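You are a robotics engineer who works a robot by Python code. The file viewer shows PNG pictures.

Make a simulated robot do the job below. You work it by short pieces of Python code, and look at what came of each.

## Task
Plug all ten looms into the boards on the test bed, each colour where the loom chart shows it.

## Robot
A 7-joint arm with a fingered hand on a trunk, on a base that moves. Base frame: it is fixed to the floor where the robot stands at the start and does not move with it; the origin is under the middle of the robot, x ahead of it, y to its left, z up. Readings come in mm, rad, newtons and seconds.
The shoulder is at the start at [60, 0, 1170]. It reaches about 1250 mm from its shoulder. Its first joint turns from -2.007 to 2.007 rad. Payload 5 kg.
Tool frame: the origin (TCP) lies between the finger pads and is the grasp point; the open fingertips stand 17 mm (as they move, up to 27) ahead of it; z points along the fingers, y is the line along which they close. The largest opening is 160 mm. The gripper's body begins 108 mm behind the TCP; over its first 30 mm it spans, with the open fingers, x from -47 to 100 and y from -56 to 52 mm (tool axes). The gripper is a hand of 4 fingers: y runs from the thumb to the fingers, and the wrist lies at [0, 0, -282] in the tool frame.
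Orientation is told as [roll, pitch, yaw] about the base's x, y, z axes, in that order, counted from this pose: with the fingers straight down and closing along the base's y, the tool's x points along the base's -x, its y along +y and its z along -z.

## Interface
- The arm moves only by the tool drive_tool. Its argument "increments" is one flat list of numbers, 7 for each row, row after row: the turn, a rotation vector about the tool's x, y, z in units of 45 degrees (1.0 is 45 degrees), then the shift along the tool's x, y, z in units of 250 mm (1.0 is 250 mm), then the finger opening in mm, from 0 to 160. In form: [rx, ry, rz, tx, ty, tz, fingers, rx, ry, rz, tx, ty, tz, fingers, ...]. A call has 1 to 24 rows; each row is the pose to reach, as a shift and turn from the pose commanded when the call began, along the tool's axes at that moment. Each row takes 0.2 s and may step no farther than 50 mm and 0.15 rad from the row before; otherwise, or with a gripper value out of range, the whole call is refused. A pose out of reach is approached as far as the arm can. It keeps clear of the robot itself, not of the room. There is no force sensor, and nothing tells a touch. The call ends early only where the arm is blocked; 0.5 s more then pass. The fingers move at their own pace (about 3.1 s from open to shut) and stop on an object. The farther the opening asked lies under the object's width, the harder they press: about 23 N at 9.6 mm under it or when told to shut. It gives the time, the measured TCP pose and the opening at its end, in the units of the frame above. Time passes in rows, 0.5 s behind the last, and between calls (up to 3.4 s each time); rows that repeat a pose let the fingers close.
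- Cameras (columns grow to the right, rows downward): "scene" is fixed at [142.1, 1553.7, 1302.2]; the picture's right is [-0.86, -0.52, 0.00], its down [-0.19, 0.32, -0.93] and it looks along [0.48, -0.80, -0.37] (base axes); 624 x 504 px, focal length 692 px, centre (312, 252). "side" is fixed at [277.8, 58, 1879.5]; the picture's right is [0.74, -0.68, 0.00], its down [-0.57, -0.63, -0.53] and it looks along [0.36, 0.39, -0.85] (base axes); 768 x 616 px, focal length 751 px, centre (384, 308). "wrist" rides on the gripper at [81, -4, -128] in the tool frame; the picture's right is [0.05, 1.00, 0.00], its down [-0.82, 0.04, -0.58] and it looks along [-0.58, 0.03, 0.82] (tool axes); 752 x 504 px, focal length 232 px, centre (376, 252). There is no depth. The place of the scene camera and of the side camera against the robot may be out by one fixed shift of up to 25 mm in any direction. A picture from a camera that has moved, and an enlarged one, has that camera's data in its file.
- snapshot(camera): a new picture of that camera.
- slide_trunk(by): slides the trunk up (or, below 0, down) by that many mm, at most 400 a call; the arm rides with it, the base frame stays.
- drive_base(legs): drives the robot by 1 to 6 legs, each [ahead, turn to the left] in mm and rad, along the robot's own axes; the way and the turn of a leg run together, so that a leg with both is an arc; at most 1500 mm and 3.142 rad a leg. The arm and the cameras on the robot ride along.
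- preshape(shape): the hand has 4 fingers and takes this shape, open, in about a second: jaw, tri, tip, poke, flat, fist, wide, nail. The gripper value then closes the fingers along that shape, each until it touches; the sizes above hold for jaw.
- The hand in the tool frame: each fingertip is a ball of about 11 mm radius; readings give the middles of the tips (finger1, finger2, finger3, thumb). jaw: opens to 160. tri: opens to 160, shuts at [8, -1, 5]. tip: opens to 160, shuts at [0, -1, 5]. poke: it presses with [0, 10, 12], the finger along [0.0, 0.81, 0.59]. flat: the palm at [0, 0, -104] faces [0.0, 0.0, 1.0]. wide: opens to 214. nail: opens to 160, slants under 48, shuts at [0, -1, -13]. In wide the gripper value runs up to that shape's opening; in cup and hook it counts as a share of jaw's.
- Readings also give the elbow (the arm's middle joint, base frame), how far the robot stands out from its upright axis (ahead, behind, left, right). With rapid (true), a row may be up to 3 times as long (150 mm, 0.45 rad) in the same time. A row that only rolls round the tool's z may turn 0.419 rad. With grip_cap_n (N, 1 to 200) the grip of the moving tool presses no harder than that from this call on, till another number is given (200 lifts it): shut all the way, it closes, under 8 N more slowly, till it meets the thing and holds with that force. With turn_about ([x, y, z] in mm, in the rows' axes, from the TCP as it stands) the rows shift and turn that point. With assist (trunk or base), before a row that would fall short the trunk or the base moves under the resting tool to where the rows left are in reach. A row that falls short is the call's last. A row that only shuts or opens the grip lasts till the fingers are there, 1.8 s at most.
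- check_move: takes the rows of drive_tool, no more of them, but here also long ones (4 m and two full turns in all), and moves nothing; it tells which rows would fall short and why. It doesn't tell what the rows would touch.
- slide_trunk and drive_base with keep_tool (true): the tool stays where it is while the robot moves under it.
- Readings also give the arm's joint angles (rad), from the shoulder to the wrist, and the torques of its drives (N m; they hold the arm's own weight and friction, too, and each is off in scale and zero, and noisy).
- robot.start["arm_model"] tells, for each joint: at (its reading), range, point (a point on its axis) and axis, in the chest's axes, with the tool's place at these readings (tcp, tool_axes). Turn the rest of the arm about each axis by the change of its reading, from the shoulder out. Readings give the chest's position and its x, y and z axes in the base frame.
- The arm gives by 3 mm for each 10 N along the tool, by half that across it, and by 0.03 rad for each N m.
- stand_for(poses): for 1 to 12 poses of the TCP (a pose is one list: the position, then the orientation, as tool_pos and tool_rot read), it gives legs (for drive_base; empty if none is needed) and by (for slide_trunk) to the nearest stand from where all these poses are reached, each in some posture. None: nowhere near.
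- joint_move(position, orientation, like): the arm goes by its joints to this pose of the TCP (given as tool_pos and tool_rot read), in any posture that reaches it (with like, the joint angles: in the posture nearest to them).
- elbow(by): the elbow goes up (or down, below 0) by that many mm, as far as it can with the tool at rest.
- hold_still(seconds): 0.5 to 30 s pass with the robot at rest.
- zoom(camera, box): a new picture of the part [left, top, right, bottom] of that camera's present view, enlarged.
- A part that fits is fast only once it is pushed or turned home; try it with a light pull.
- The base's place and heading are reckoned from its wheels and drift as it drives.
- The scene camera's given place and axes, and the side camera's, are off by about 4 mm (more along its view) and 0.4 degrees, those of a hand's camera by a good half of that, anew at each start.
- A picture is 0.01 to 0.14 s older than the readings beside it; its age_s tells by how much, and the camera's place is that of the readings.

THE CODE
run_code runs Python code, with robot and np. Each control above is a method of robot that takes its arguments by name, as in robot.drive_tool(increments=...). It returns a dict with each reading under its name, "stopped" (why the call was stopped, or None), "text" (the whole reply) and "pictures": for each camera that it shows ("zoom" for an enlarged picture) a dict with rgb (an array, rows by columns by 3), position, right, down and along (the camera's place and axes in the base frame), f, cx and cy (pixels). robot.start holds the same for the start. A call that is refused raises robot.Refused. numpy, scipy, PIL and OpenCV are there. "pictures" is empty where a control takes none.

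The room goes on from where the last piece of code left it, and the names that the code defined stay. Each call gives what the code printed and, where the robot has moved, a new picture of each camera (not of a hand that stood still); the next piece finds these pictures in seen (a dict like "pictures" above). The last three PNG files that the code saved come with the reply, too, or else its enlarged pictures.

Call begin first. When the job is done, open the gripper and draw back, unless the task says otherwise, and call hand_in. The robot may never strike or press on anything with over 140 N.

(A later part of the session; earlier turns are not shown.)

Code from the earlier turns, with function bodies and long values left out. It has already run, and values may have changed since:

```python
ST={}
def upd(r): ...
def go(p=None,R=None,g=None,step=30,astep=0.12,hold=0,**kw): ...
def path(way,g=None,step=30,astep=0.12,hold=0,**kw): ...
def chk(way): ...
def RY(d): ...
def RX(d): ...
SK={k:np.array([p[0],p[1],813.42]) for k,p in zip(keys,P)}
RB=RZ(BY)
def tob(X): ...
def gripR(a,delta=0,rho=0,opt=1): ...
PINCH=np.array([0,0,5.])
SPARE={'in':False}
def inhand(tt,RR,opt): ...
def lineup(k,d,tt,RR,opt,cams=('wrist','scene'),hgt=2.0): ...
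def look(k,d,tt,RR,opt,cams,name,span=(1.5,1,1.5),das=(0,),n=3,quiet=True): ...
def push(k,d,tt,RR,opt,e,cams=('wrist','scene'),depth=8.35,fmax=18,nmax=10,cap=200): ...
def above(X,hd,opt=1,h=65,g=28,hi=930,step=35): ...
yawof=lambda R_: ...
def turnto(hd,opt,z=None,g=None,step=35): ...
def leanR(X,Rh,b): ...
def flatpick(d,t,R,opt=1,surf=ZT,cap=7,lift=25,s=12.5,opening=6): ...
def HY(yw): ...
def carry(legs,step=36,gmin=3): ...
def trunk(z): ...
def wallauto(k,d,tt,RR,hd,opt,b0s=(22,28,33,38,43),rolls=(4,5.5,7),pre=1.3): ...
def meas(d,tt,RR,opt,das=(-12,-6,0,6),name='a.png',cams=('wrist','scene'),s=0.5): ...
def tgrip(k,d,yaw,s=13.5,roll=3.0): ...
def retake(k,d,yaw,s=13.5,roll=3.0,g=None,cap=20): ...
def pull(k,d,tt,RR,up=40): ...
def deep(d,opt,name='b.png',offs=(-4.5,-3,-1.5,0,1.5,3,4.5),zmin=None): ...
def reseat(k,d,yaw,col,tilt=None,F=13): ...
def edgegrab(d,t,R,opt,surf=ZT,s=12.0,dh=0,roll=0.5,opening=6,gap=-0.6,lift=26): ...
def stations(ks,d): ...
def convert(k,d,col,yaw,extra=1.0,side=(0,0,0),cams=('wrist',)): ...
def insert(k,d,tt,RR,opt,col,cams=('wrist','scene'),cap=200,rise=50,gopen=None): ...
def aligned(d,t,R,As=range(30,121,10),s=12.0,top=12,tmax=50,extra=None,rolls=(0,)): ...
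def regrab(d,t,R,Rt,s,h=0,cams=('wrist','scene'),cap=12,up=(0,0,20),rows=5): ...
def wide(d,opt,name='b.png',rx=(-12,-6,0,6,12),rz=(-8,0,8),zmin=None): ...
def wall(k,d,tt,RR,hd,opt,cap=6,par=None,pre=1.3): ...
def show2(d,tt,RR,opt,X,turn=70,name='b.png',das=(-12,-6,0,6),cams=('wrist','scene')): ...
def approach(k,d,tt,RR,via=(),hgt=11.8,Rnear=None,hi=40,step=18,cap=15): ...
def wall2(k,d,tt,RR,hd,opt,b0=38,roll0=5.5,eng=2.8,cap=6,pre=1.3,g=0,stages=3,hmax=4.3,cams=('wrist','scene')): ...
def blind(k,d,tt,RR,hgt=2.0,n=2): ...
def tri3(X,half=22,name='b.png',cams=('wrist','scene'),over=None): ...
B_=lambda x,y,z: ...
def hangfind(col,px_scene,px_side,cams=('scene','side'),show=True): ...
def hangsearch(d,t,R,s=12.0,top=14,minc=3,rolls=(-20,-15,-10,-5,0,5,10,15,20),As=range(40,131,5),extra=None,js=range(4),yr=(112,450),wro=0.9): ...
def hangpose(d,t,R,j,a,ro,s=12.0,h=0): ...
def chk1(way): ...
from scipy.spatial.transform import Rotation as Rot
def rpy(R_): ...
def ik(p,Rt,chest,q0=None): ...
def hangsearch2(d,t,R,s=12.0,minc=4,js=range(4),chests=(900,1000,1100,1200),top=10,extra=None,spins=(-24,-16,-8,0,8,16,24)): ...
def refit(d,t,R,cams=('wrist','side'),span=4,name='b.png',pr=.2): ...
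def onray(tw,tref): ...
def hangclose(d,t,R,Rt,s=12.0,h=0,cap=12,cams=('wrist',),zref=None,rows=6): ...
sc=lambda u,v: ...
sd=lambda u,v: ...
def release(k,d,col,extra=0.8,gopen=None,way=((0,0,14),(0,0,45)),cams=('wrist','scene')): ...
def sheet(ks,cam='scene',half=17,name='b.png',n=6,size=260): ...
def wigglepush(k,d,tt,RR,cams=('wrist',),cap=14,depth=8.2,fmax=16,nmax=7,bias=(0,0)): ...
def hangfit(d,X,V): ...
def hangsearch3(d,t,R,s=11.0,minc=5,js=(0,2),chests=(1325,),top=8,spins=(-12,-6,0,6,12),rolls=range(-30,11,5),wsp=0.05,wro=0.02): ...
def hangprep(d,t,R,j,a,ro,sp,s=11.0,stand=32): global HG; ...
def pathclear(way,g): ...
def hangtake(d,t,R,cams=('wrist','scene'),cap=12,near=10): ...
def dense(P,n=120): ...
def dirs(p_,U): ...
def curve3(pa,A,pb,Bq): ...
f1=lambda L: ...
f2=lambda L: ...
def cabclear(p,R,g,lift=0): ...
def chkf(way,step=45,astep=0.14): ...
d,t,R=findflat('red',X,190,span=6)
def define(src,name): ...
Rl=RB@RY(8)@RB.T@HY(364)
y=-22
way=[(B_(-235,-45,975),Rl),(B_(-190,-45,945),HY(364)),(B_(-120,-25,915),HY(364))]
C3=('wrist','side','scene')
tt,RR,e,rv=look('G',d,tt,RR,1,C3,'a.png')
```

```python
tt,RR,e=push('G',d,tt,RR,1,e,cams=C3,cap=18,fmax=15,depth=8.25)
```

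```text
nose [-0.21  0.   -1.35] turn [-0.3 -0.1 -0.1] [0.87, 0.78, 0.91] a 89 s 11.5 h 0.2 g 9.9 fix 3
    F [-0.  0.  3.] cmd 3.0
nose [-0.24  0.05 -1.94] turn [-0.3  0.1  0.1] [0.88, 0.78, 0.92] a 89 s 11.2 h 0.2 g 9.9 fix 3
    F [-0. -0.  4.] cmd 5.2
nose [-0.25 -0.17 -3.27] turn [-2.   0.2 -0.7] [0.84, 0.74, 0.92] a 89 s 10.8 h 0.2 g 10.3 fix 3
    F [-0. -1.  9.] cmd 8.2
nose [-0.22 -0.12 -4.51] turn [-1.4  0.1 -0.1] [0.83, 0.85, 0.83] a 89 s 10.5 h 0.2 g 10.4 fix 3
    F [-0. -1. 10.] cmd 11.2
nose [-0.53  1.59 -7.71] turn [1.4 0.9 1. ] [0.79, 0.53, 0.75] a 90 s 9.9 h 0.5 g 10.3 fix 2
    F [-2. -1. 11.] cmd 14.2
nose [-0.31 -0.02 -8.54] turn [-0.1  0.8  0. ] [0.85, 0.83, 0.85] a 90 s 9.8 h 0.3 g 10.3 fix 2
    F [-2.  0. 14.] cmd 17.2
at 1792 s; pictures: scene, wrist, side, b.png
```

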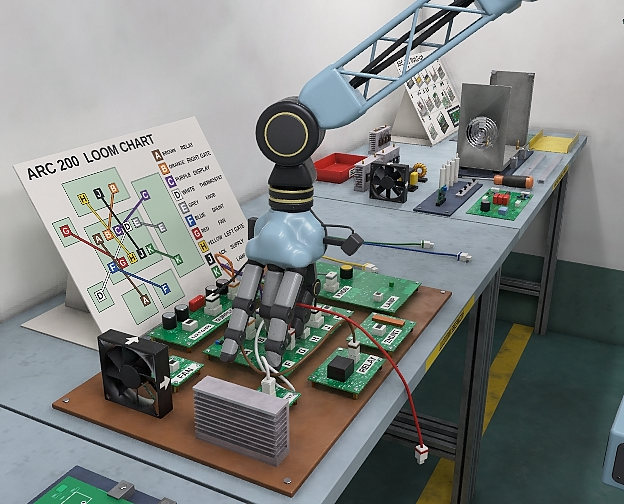

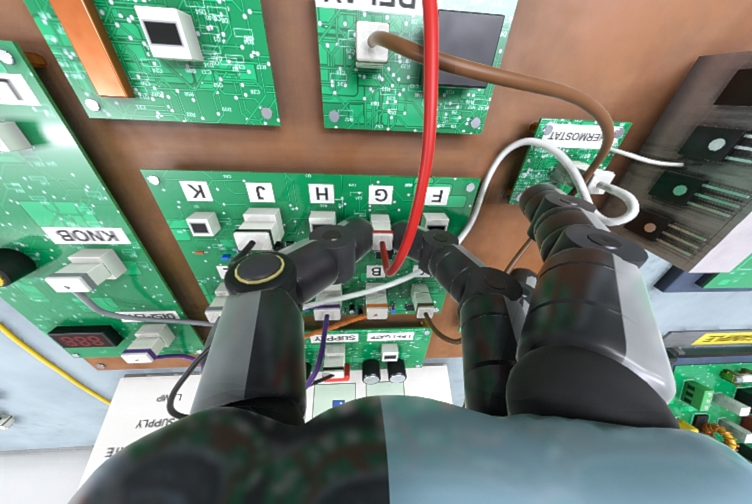

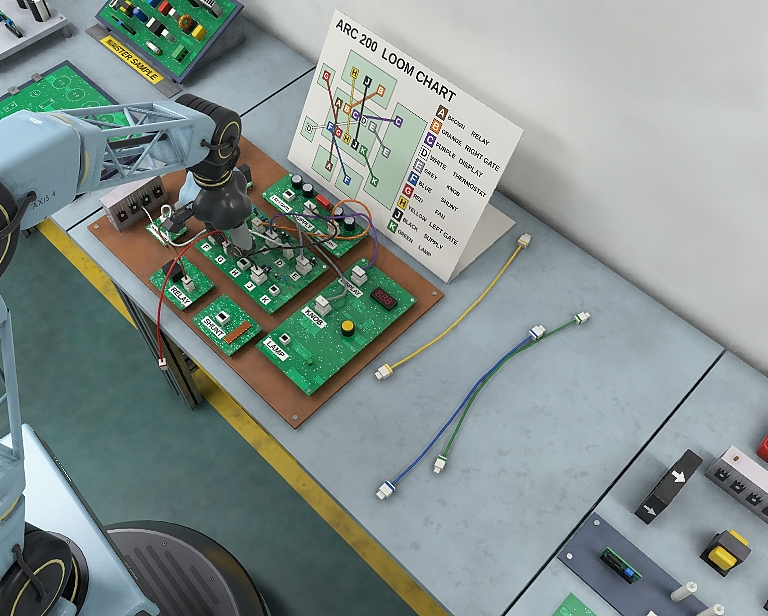

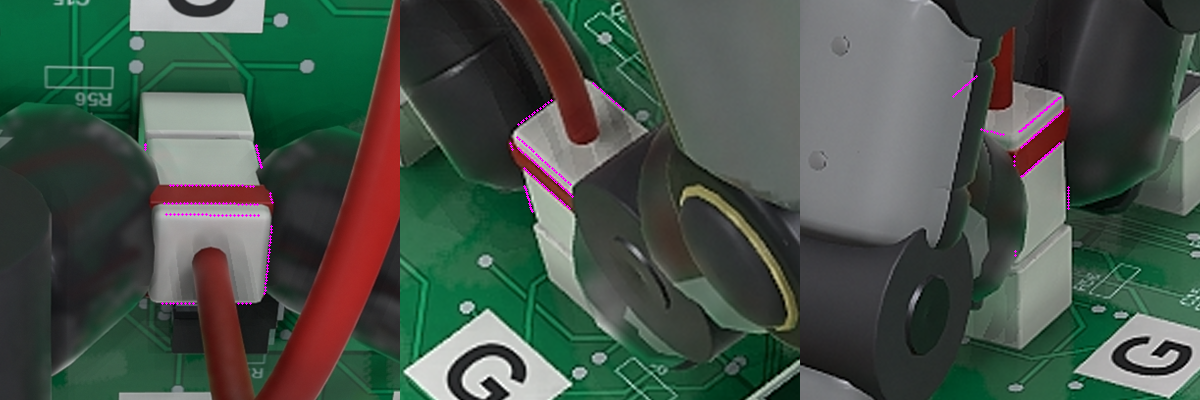

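```python
r=release('G',d,'red',extra=0.5,gopen=d['W']+7,way=((0,0,14),(4,-3,50),(8,-3,90)),cams=('wrist','scene'))
```

```text
press [-1. -1. 16.] unload [0. 0. 4.]
G shoulder [-0.29  0.52 -0.21] turn [ 0.6 -0.1  0.3] [0.6, 0.75]
at 1801 s; pictures: scene, wrist, side, a.png
```

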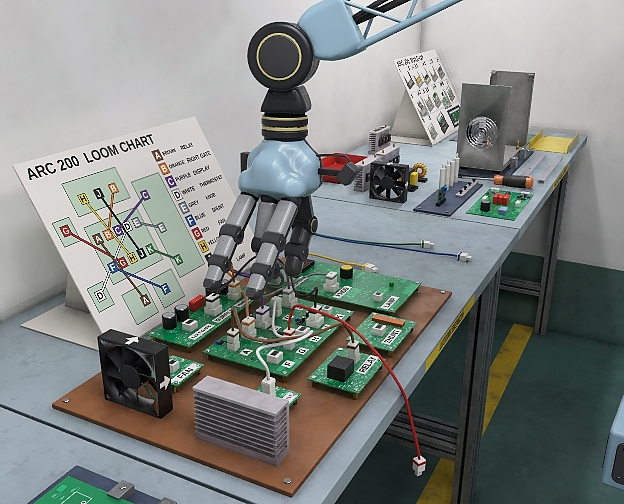

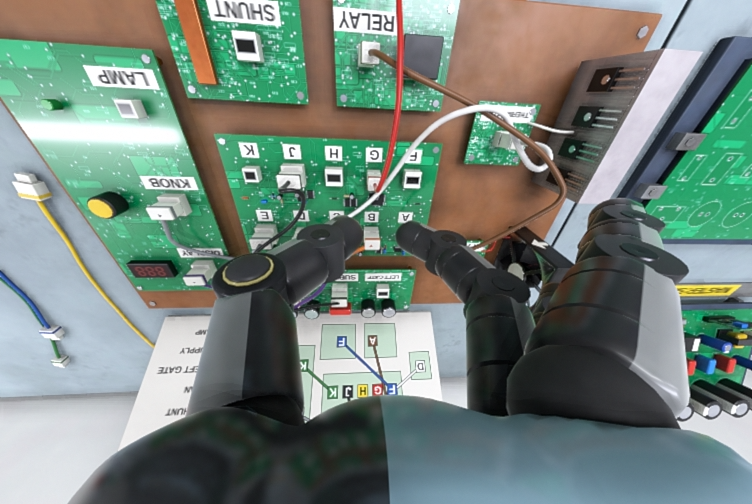

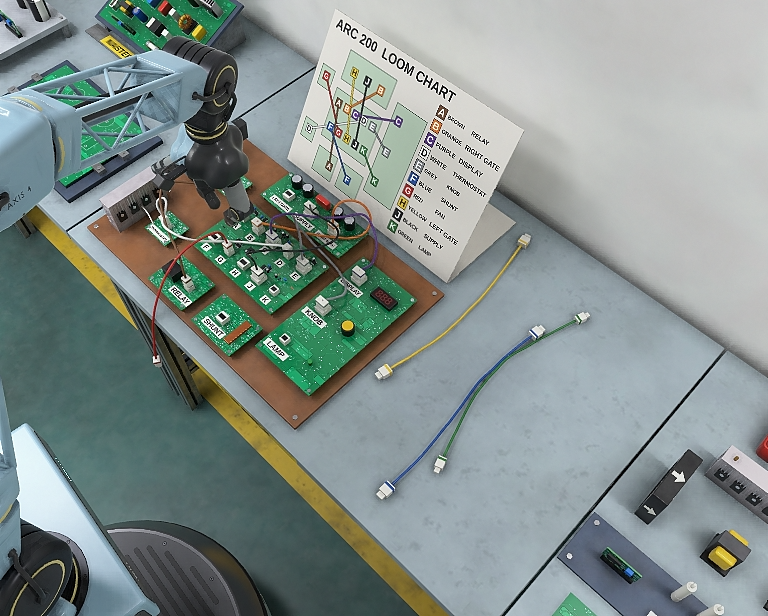

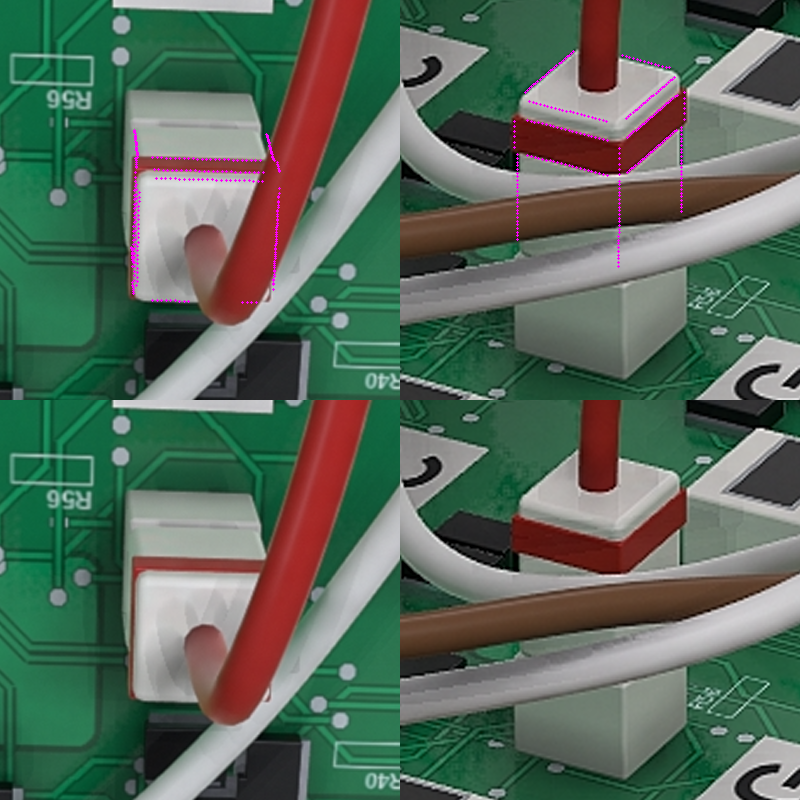

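```python
upd(robot.hold_still(seconds=2.0))
X,V=hangfind('red',(419,467),(156,361)); t,R=hangfit(d,X,V); print(tob(t),R[:,0]@RB)
print('t'); o1=hangsearch3(d,t,R,js=(1,3),top=5)
print('w'); o0=hangsearch3(d,t,R,js=(0,2),top=5)
```

```text
[-270.36   39.4   669.96]
bed [-269.03   36.61  662.78] heading -52 slant 89 roll -24 [0.94, 0.69]
W axis at 62
[-269.03   36.61  662.78] [ 0.   -0.01 -1.  ]
t
(44.3, 3, 't', 120, -25, 6, 'yaw 416 tilt 37', (5.1, 'table', 'tprox')) [(1325, [-1.22, 1.55, -0.2, 2.22, 0.36, -1.05, -1.45])]
(44.7, 3, 't', 115, -25, 12, 'yaw 410 tilt 33', (6.4, 'table', 'tprox')) [(1325, [-1.23, 1.49, -0.2, 2.2, 0.43, -0.85, -1.46])]
(44.8, 3, 't', 115, -30, 6, 'yaw 416 tilt 36', (7.4, 'table', 'tprox')) [(1325, [-1.28, 1.52, -0.2, 2.19, 0.51, -0.89, -1.55])]
(45.2, 3, 't', 110, -30, 12, 'yaw 410 tilt 33', (7.6, 'table', 'tprox')) [(1325, [-1.28, 1.47, -0.2, 2.15, 0.61, -0.7, -1.61])]
(45.2, 3, 't', 120, -20, 12, 'yaw 410 tilt 34', (5.0, 'table', 'tprox')) [(1325, [-1.18, 1.53, -0.2, 2.23, 0.3, -1.03, -1.38])]
w
(22.2, 2, 'w', 75, 0, -12, 'yaw 164 tilt 16', (5.2, 'table', 'tprox')) [(1325, [-1.08, 1.35, -0.2, 2.1, 0.25, -0.33, 2.65])]
(22.3, 2, 'w', 70, -5, -6, 'yaw 158 tilt 21', (5.3, 'table', 'tprox')) [(1325, [-1.13, 1.38, -0.2, 2.13, 0.36, -0.46, 2.71])]
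(22.7, 2, 'w', 75, -5, -12, 'yaw 164 tilt 15', (6.2, 'table', 'tprox')) [(1325, [-1.06, 1.36, -0.2, 2.15, 0.13, -0.47, 2.75])]
(23.8, 2, 'w', 70, -10, -6, 'yaw 158 tilt 21', (6.8, 'table', 'tprox')) [(1325, [-1.12, 1.4, -0.2, 2.17, 0.26, -0.6, 2.79])]
(24.2, 2, 'w', 75, -10, -12, 'yaw 164 tilt 17', (7.3, 'table', 'tprox')) [(1325, [-1.03, 1.38, -0.2, 2.18, 0.05, -0.6, 2.8])]
at 1804 s; pictures: scene, wrist, side, b.png, a.png
```

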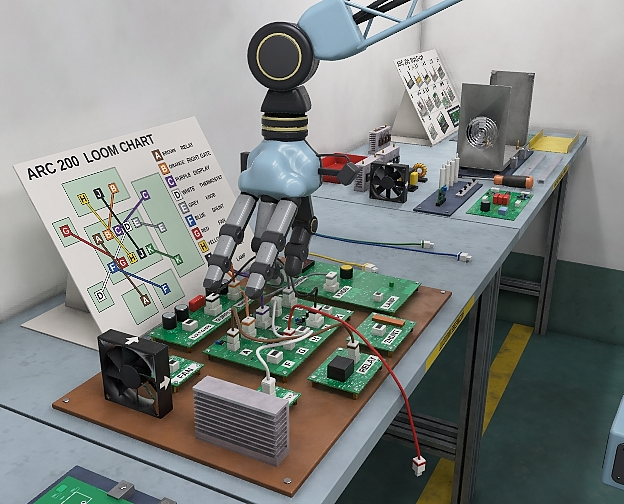

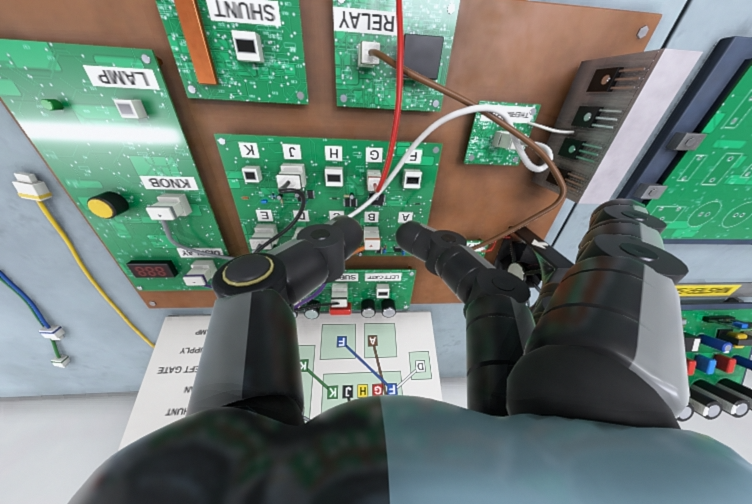

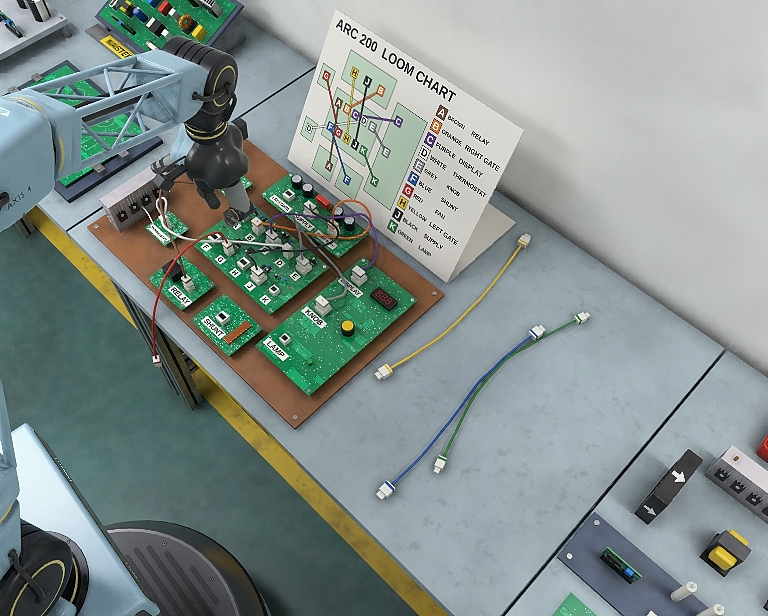

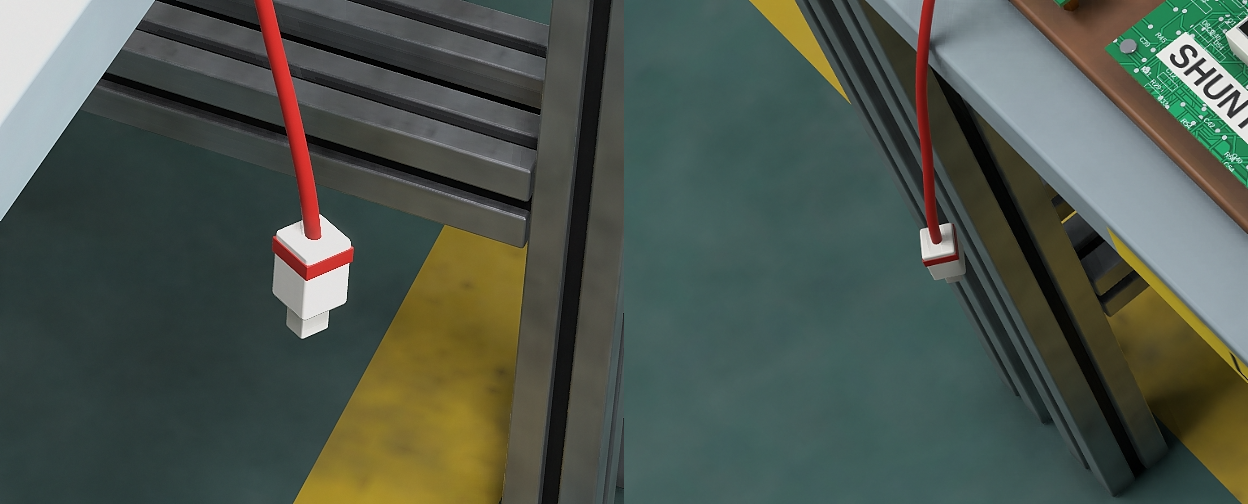

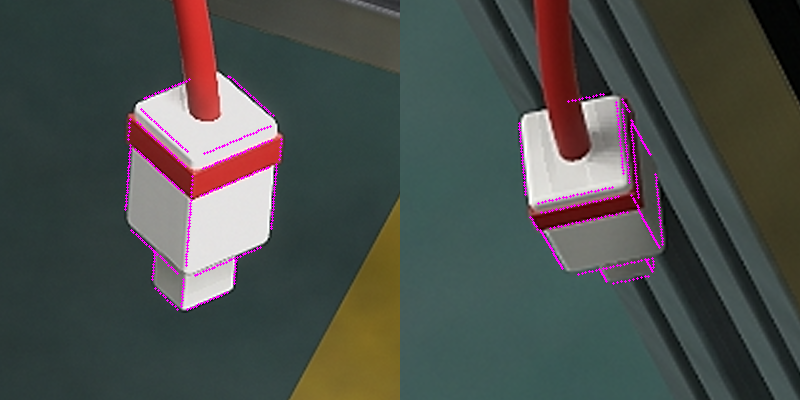

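```python
HG=hangprep(d,t,R,2,75,-5,-12)
go(B_(-75,20,985),HY(364),step=20)
carry([[(B_(-130,-60,985),265)],[(B_(-200,-130,960),166)]],step=30,gmin=0)
go(B_(-215,-130,905),HY(166),step=25,g=d['W']+12); print(ST['q'])
trunk(1200); trunk(1330)
```

```text
[(6.3, 'table', 'tprox'), (21.2, 'relb', 'cam')]
back [-0.94  0.34  0.  ] yaw 163.91547939926113
g 19.0 g 19.0 [-0.36 -0.06 -0.08  2.2  -0.05  1.02  2.11]
trunk None 1196.4 [-0.36  0.47 -0.09  2.41  0.02  0.28  2.06]
trunk None 1330.5 [-0.33  0.8  -0.05  2.36  0.06  0.01  2.03]
at 1820 s; pictures: scene, wrist, side
```

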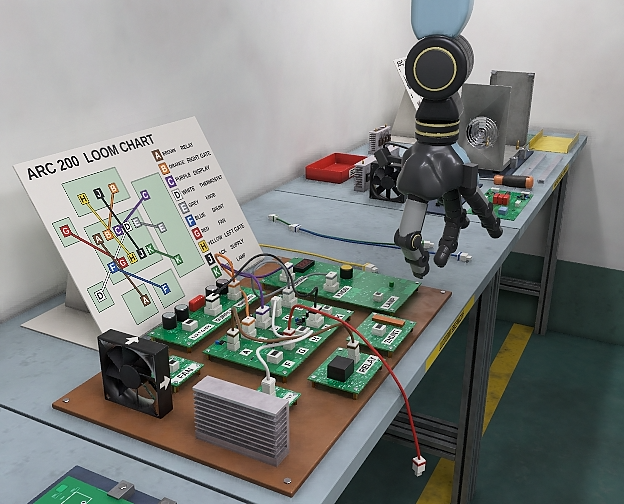

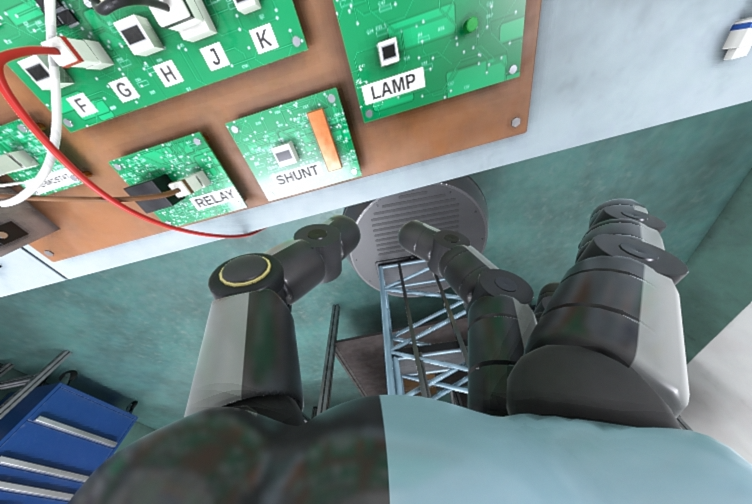

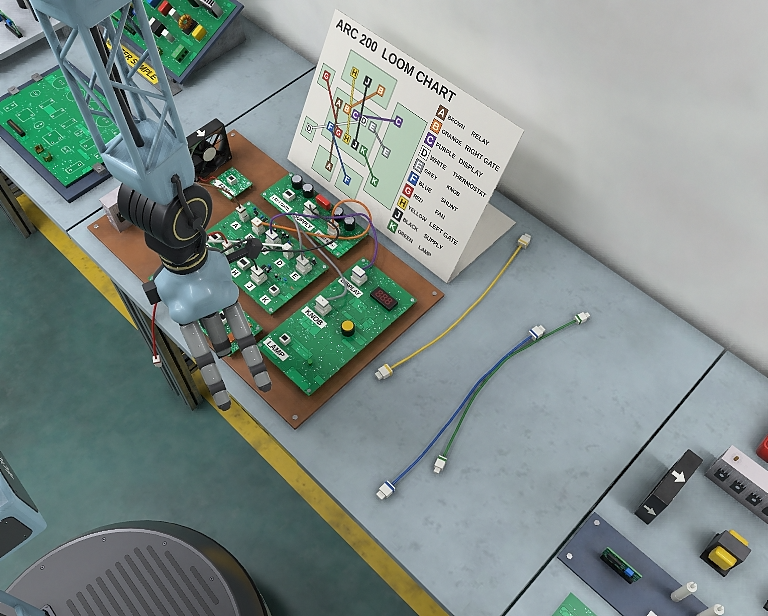

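```python
p,Rt,back=HG['p'],HG['Rt'],HG['back']; g=HG['dd']['W']+12; SPARE['in']=False
way=[(B_(-305,-80,860),Rt),(p+back*36+[0,0,110],Rt),(p+back*32,Rt)]
print(chk1(way),pathclear(way,g))
if chk1(way).startswith('every') and pathclear(way,g)[0]>4:
    path(way[:2],g=g,step=22); go(*way[2],step=14,hold=4); print(ST['q'])
    t2,R2,of,q=refit(d,t,R,cams=('wrist','scene'),name='a.png'); print(tob(t2),q)
```

```text
would fall short: row 1 (row 1: joint 4 at its end (1 is at the shoulder); short by 19.0 mm and 0.052 rad; another posture of the arm reaches the last pose; with assist t (34.4, 'table', 'tprox')
at 1820 s; pictures: scene, wrist, side
```

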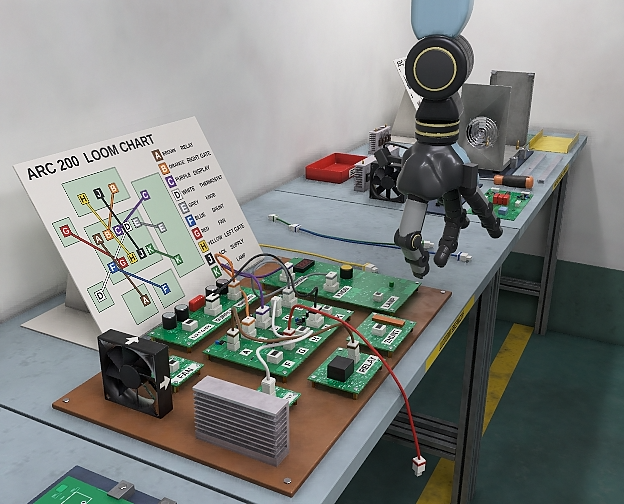

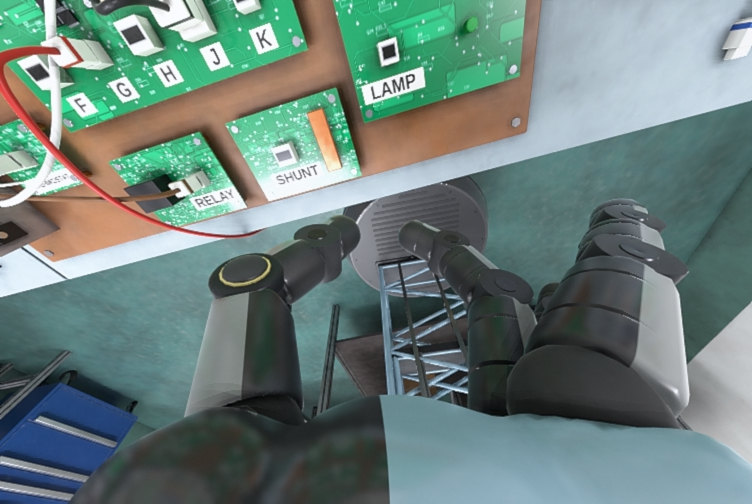

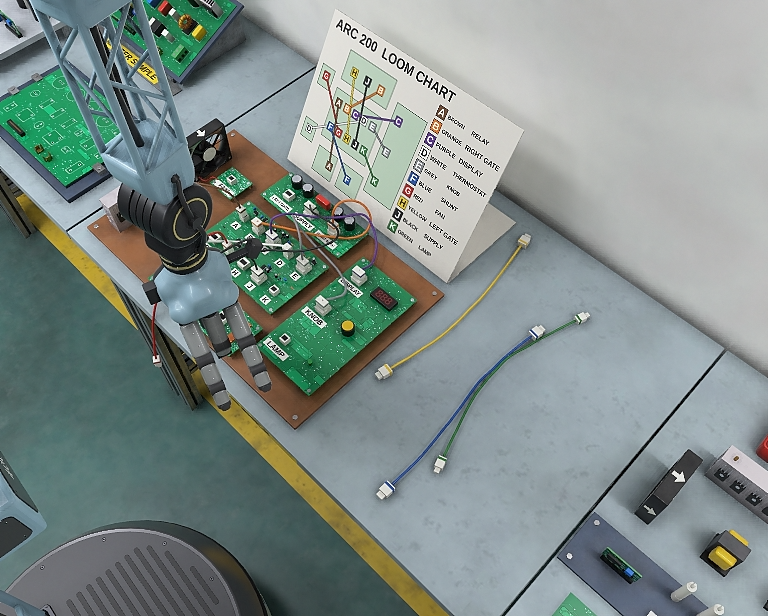

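```python
def slerpR(Ra,Rb,u): return Rot.from_rotvec(Rot.from_matrix(Rb@Ra.T).as_rotvec()*u).as_matrix()@Ra
def hangway():
    p,Rt,back=HG['p'],HG['Rt'],HG['back']; g=HG['dd']['W']+12; SPARE['in']=False; yb=tob(p)[1]
    for up,u1,u2,z1 in ((100,0.4,0.7,835),(90,0.2,0.5,830),(70,0.0,0.4,825),(50,0,0.3,820)):
        Rv=HY(yawof(Rt))
        way=[(B_(-285,yb-70,z1),slerpR(Rv,Rt,u1)),(p+back*38+[0,0,up],slerpR(Rv,Rt,u2)),(p+back*32,Rt)]
        s,m=chk1(way),pathclear(way,g); print(s,m)
        if s.startswith('every') and m[0]>4: return way
way=hangway()
if way:
    path(way[:2],g=g,step=22); go(*way[2],step=14,hold=4); print(ST['q'])
    t2,R2,of,q=refit(d,t,R,cams=('wrist','scene'),name='a.png'); print(tob(t2),q)
```

```text
every row is in reach (34.1, 'table', 'tprox')
[-0.9   1.37  0.    2.15  0.44 -0.56  2.33]
moved [1.68 1.54 1.82] [0.77, 0] [ 0.01  0.09 -0.13] turn [-0.1  0.7  5.2]
[-267.25   38.03  664.6 ] [0.77, 0]
at 1825 s; pictures: scene, wrist, side, a.png
```

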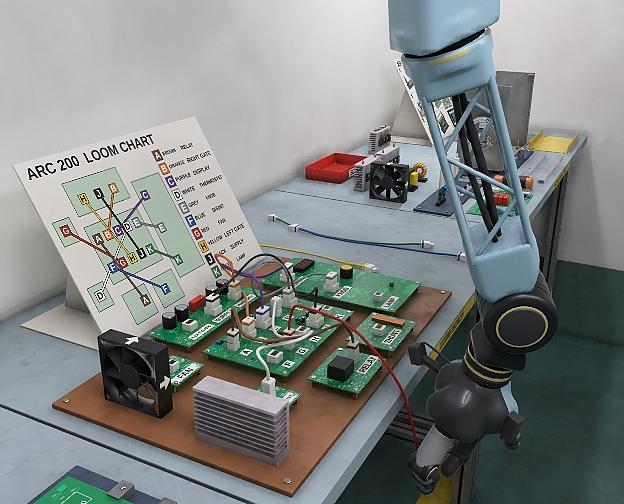

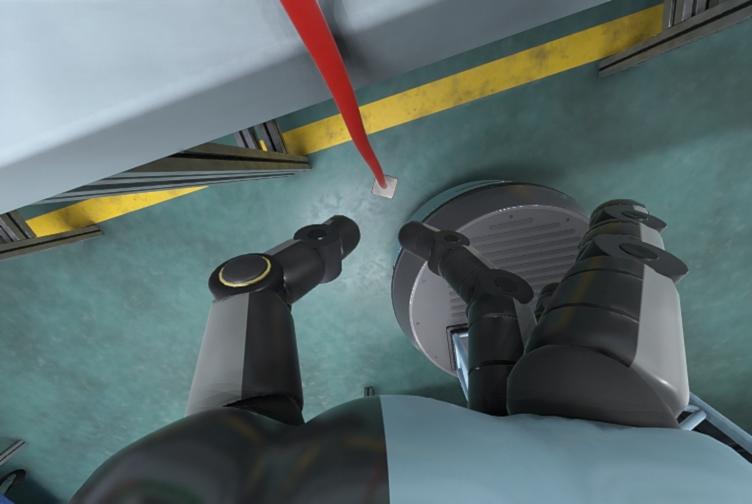

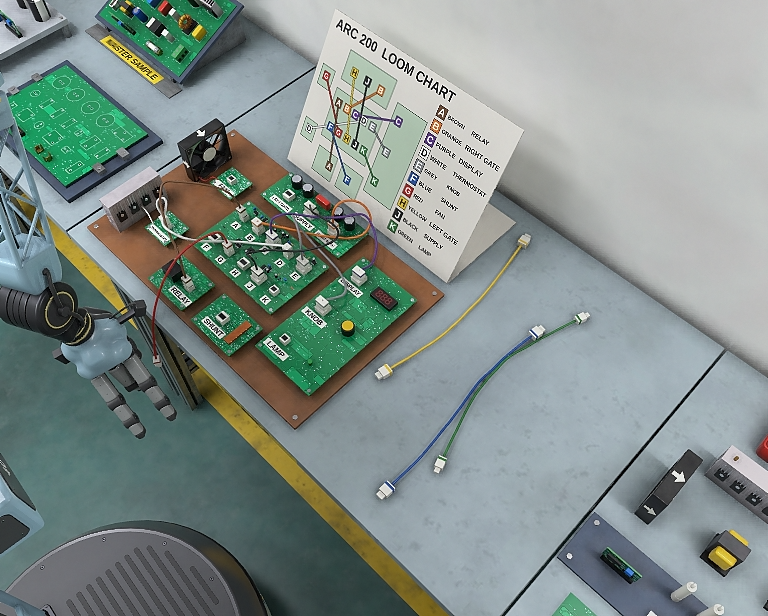

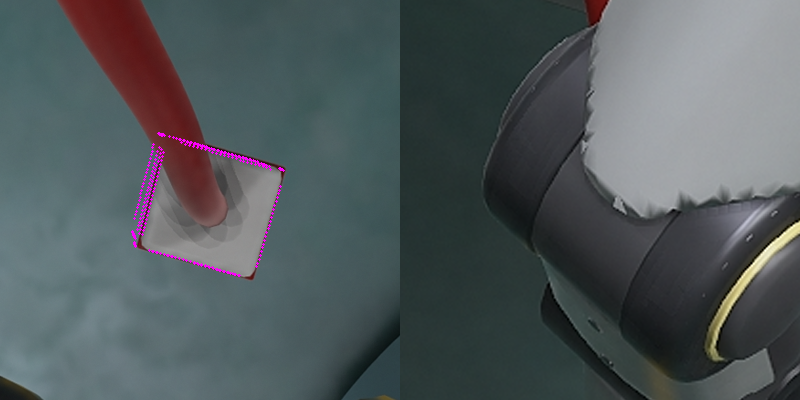

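```python
dd,tt,RR=hangtake(d,t,R,cams=('wrist','side'))
print(inhand(tt,RR,1),ST['r']['fingertips'],ST['q'])
```

```text
moved [ 0.3  -0.04  0.02] [0.65, 0.74] [0.75 0.37 0.25] turn [-0.2 -0.1  0.4]
moved [ 0.02 -0.05 -0.33] [0.64, 0.86] [0.55 0.68 0.65] turn [-0.3 -0.1 -0.6]
to go [9.04 0.13 2.26]
closed 8.7 tips 30.2
[(-2.7, [0.73, 0]), (-1.1, [0.64, 0]), (-0.6, [0.64, 0]), (0.1, [0.67, 0]), (0.9, [0.62, 0.0])]
a 59 s 7.2 h -1.0 y [ 0.11  0.99 -0.03] [0.73, 0]
(np.float64(58.660771615363046), array([-7.24, -0.89, -1.  ])) [[30.0, 93.9, 4.8], [0.5, 14.6, 6.5], [-30.2, 93.7, 5.0], [0.8, -16.0, 4.3]] [-0.87  1.31 -0.02  2.19  0.43 -0.53  2.31]
at 1832 s; pictures: scene, wrist, side, a.png, b.png
```

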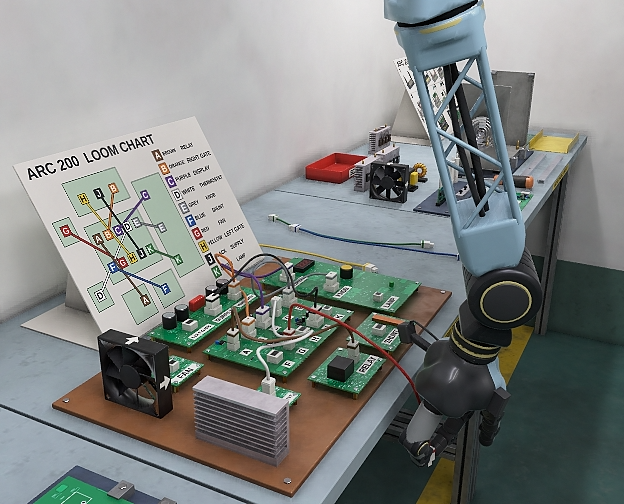

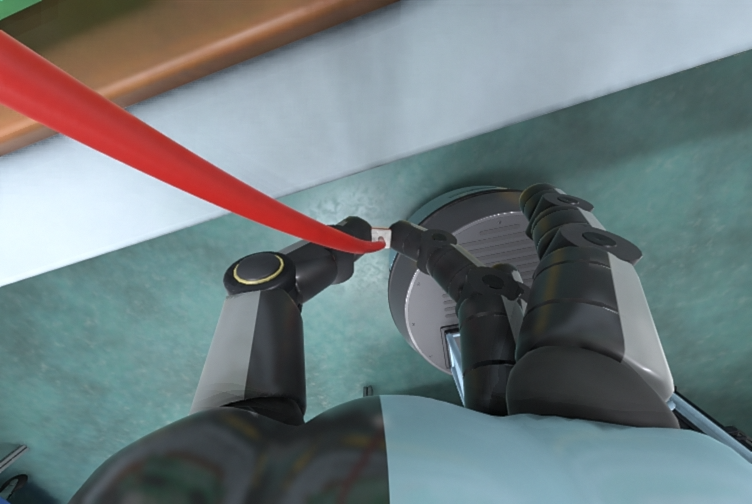

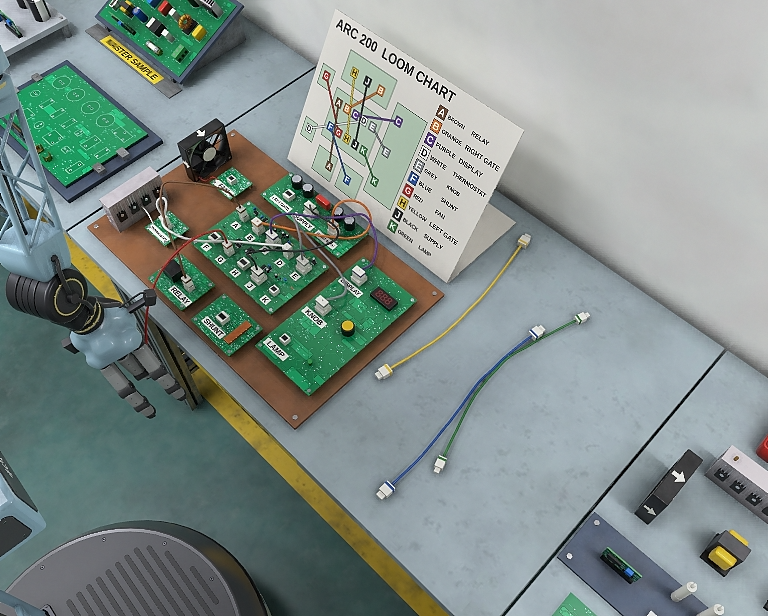

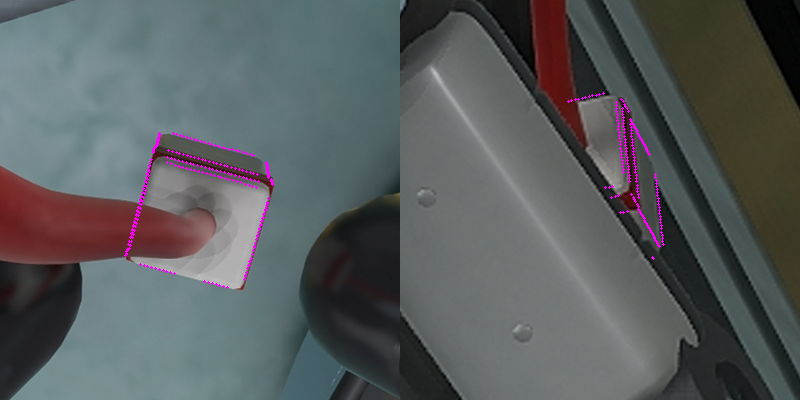

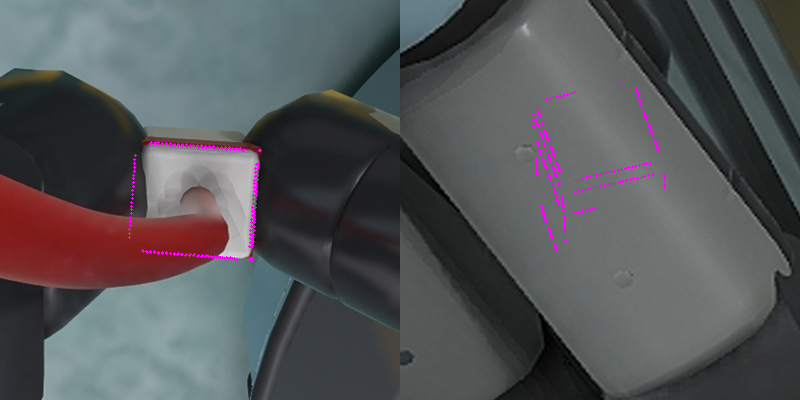

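```python
G=gripR(70,0,0,1)@RX(-3); RR=G.T; tt=PINCH+RR@[11,0,0]
tt,RR=meas(d,tt,RR,1,das=(-8,0,8),s=0.8); tt,RR=wide(d,1,'b.png',rx=(-7,0,7),rz=(-8,0,8))
```

```text
bed [-282.13   37.31  685.08] n [-0.09  0.06 -0.99] [0.33, 0.72] a=68.8 pinch [-11.26  -0.33  -0.7 ] y [-0.01  1.   -0.02] g 8.6
[(-3.1, [0.67, 0.23]), (-0.4, [0.31, 0.77]), (-0.2, [0.3, 0.7]), (1.7, [0.53, 0.26]), (4.2, [0.5, 0.27])]
a 67 s 11.2 h -0.8 y [-0.04  1.   -0.07] [0.31, 0.77]
at 1832 s; pictures: a.png, b.png
```

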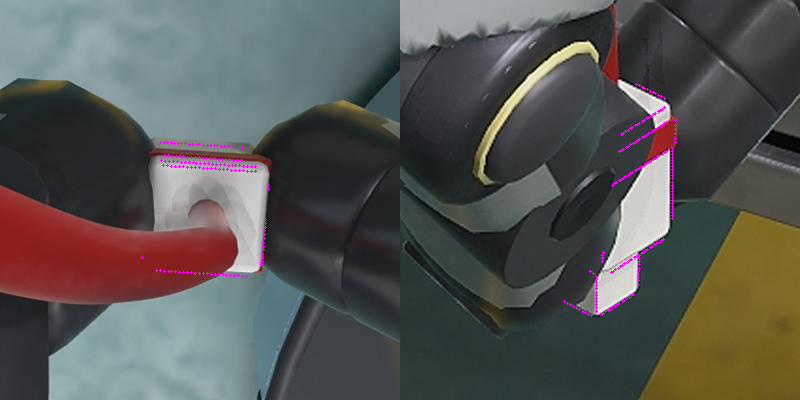

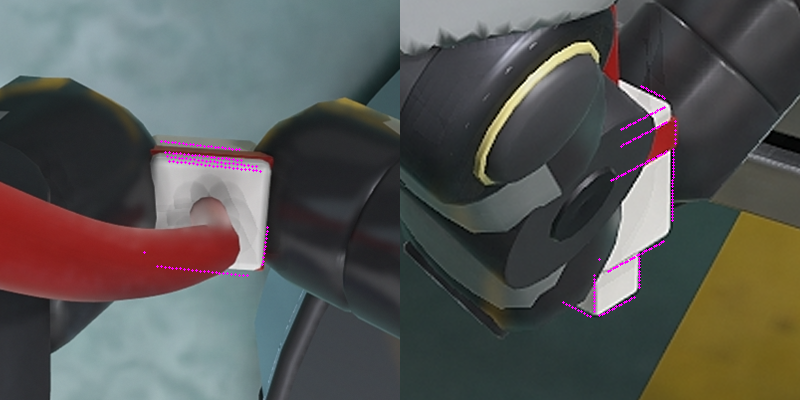

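```python
Rt=ST['R'].copy(); Rv=HY(166); SPARE['in']=True
way=[(B_(-295,25,770),slerpR(Rv,Rt,0.7)),(B_(-283,-30,838),slerpR(Rv,Rt,0.4)),(B_(-235,-110,885),Rv),(B_(-190,-145,900),HY(178))]
print(chk1(way),pathclear(way,8))
assert chk1(way).startswith('every')
path(way,step=16,hold=1); print(ST['q'],ST['r']['grip_width'])
```

```text
every row is in reach (19.3, 'table', 'tprox')
[-0.28  0.82 -0.05  2.32 -0.07  0.01  1.91] 8.1
at 1836 s; pictures: scene, wrist, side
```

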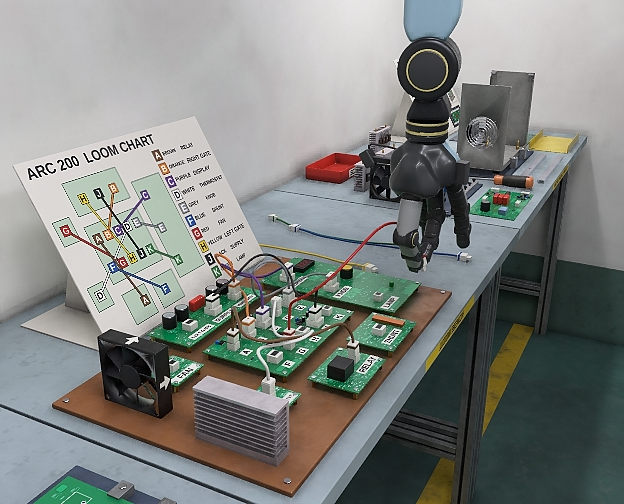

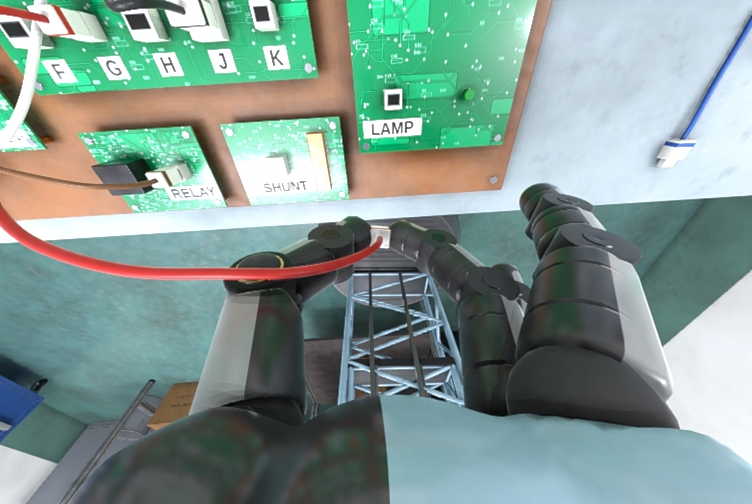

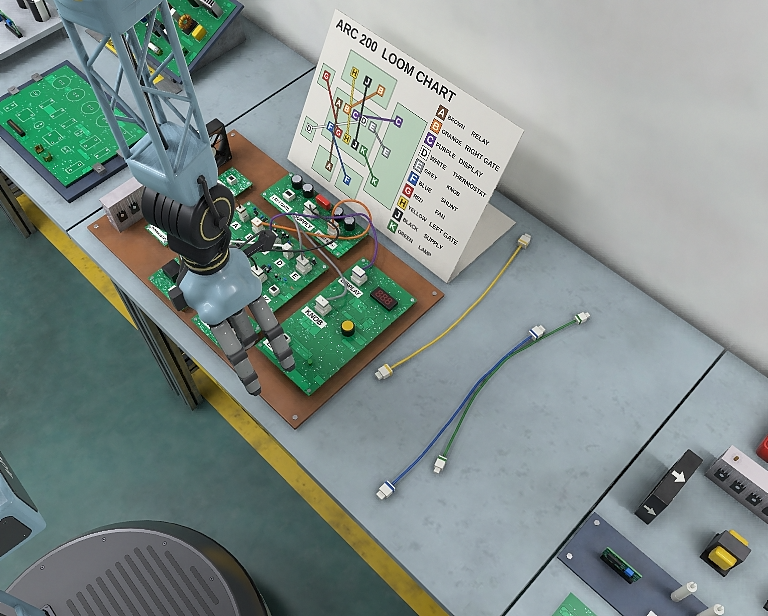

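```python
go(B_(-150,-165,895),HY(184),step=15); trunk(1100); trunk(880)
tt,RR,Rk=show2(d,tt,RR,1,B_(-125,-175,875),turn=66)
tt,RR=wide(d,1,rx=(-7,0,7),rz=(-8,0,8))
```

```text
trunk None 1103.4 [-0.12  0.35  0.07  2.28 -0.13  0.52  1.79]
trunk None 878.1 [-0.08  0.03  0.1   2.08 -0.06  1.04  1.7 ]
[(-1.8, [0.76, 0.31]), (0.0, [0.78, 0.76]), (-0.0, [0.81, 0.81]), (0.0, [0.76, 0.81]), (4.8, [0.88, 0.39])]
a 69 s 11.0 h 0.1 y [-0.02  1.   -0.03] [0.81, 0.81]
side 0.2 g 8.2
[(-1.3, [0.55, 0.43]), (0.0, [0.67, 0.79]), (0.0, [0.78, 0.78]), (0.1, [0.78, 0.79]), (4.9, [0.86, 0.39])]
a 69 s 11.0 h 0.1 y [-0.02  1.   -0.03] [0.78, 0.79]
at 1848 s; pictures: scene, wrist, side, b.png
```

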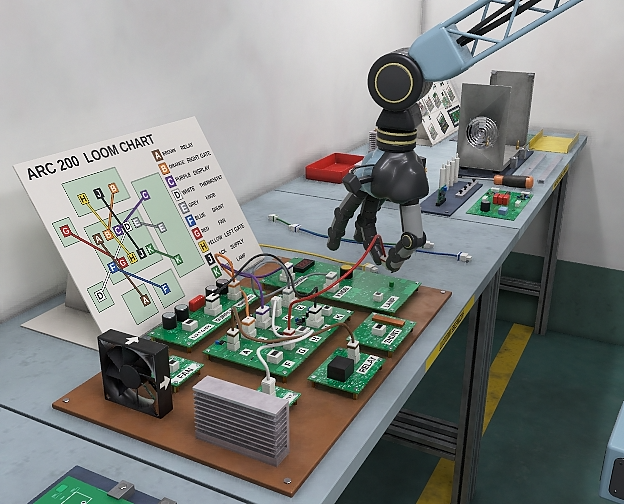

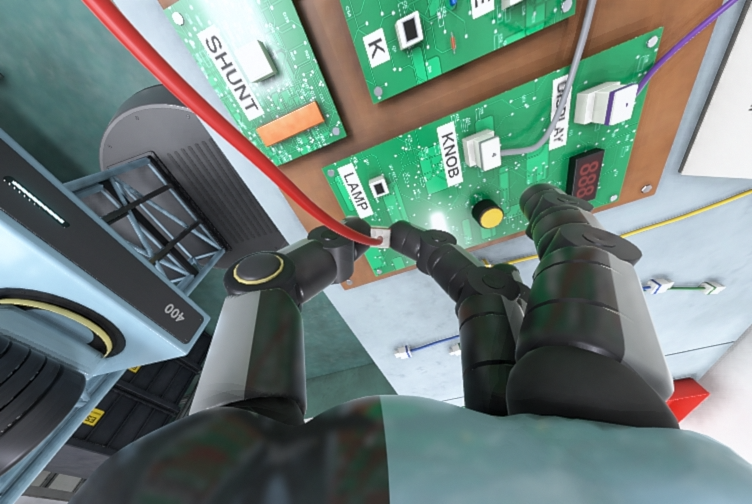

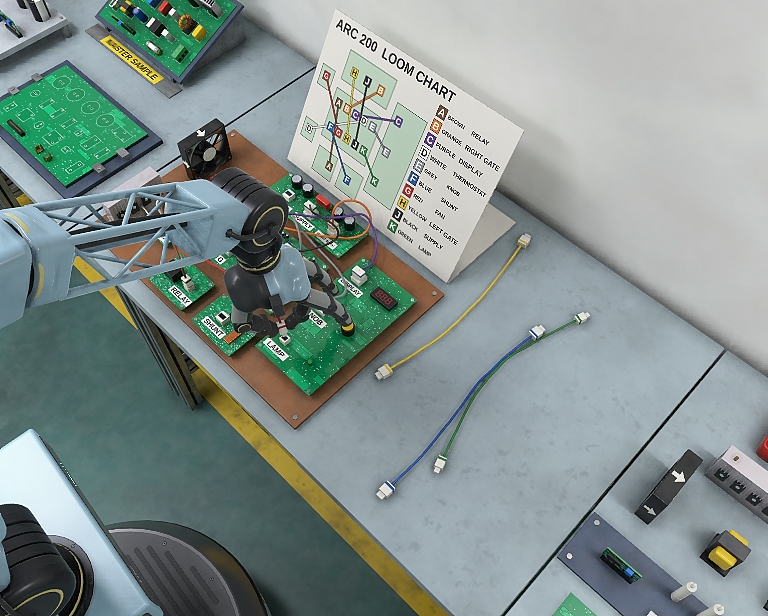

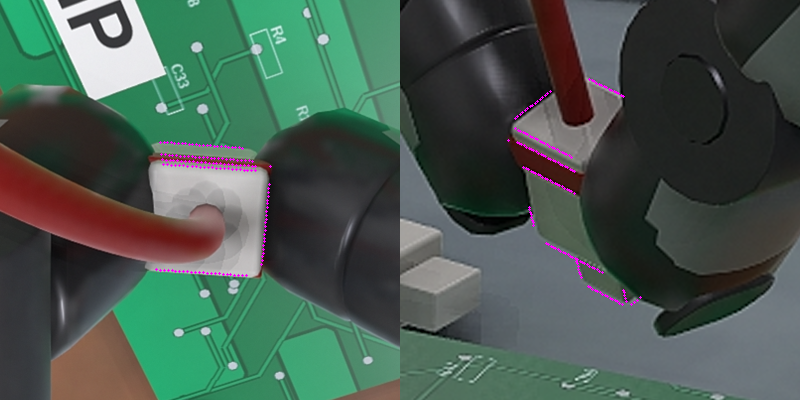

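```python
approach('LAMP',d,tt,RR,Rnear=Rk,hgt=12,hi=22,step=12,cap=13)
e=blind('LAMP',d,tt,RR,hgt=2.0)
tt,RR,e=wigglepush('LAMP',d,tt,RR,cams=('wrist',),cap=14,depth=6.5,fmax=12,nmax=5,bias=(0.2,0))
sheet(['LAMP'],n=1,size=500,half=22)
```

```text
seat clear [(1.9, 'dispb', 'sp-30'), (13.5, 'bed', 'spn-30'), (21.5, 'table', 'spn-30'), (24.6, 'led', 'fj')]
blind True [-1.42 -0.13  5.09] [-0.2  0.1  0. ]
blind True [0.   1.08 1.52] [-0.2  0.1 -0. ]
blind True [-0.64 -0.4   1.85] [-0.1  0.1 -0. ]
blind True [-0.64 -0.4   1.85] [-0.1  0.1 -0. ]
nose [ 0.22 -0.14 -2.2 ] turn [ 0.  -0.2  0.7] [0.74] a 69 s 10.9 h 0.0 g 8.4 fix 1
   F [1. 0. 1.]
nose [ 0.21  0.39 -4.11] turn [ 1.3 -0.5  0.6] [0.69] a 69 s 10.9 h -0.0 g 8.5 fix 1
   F [1. 0. 5.]
nose [ 0.3   0.01 -6.08] turn [ 0.1 -1.   0.6] [0.7] a 70 s 10.9 h -0.2 g 9.2 fix 1
   F [0. 0. 8.]
nose [-3.35 -0.11 -8.26] turn [0.2 7.4 0.9] [0.58] a 61 s 10.8 h -1.0 g 9.1 fix 1
   F [0. 0. 7.]
at 1856 s; pictures: scene, wrist, side, a.png, b.png
```

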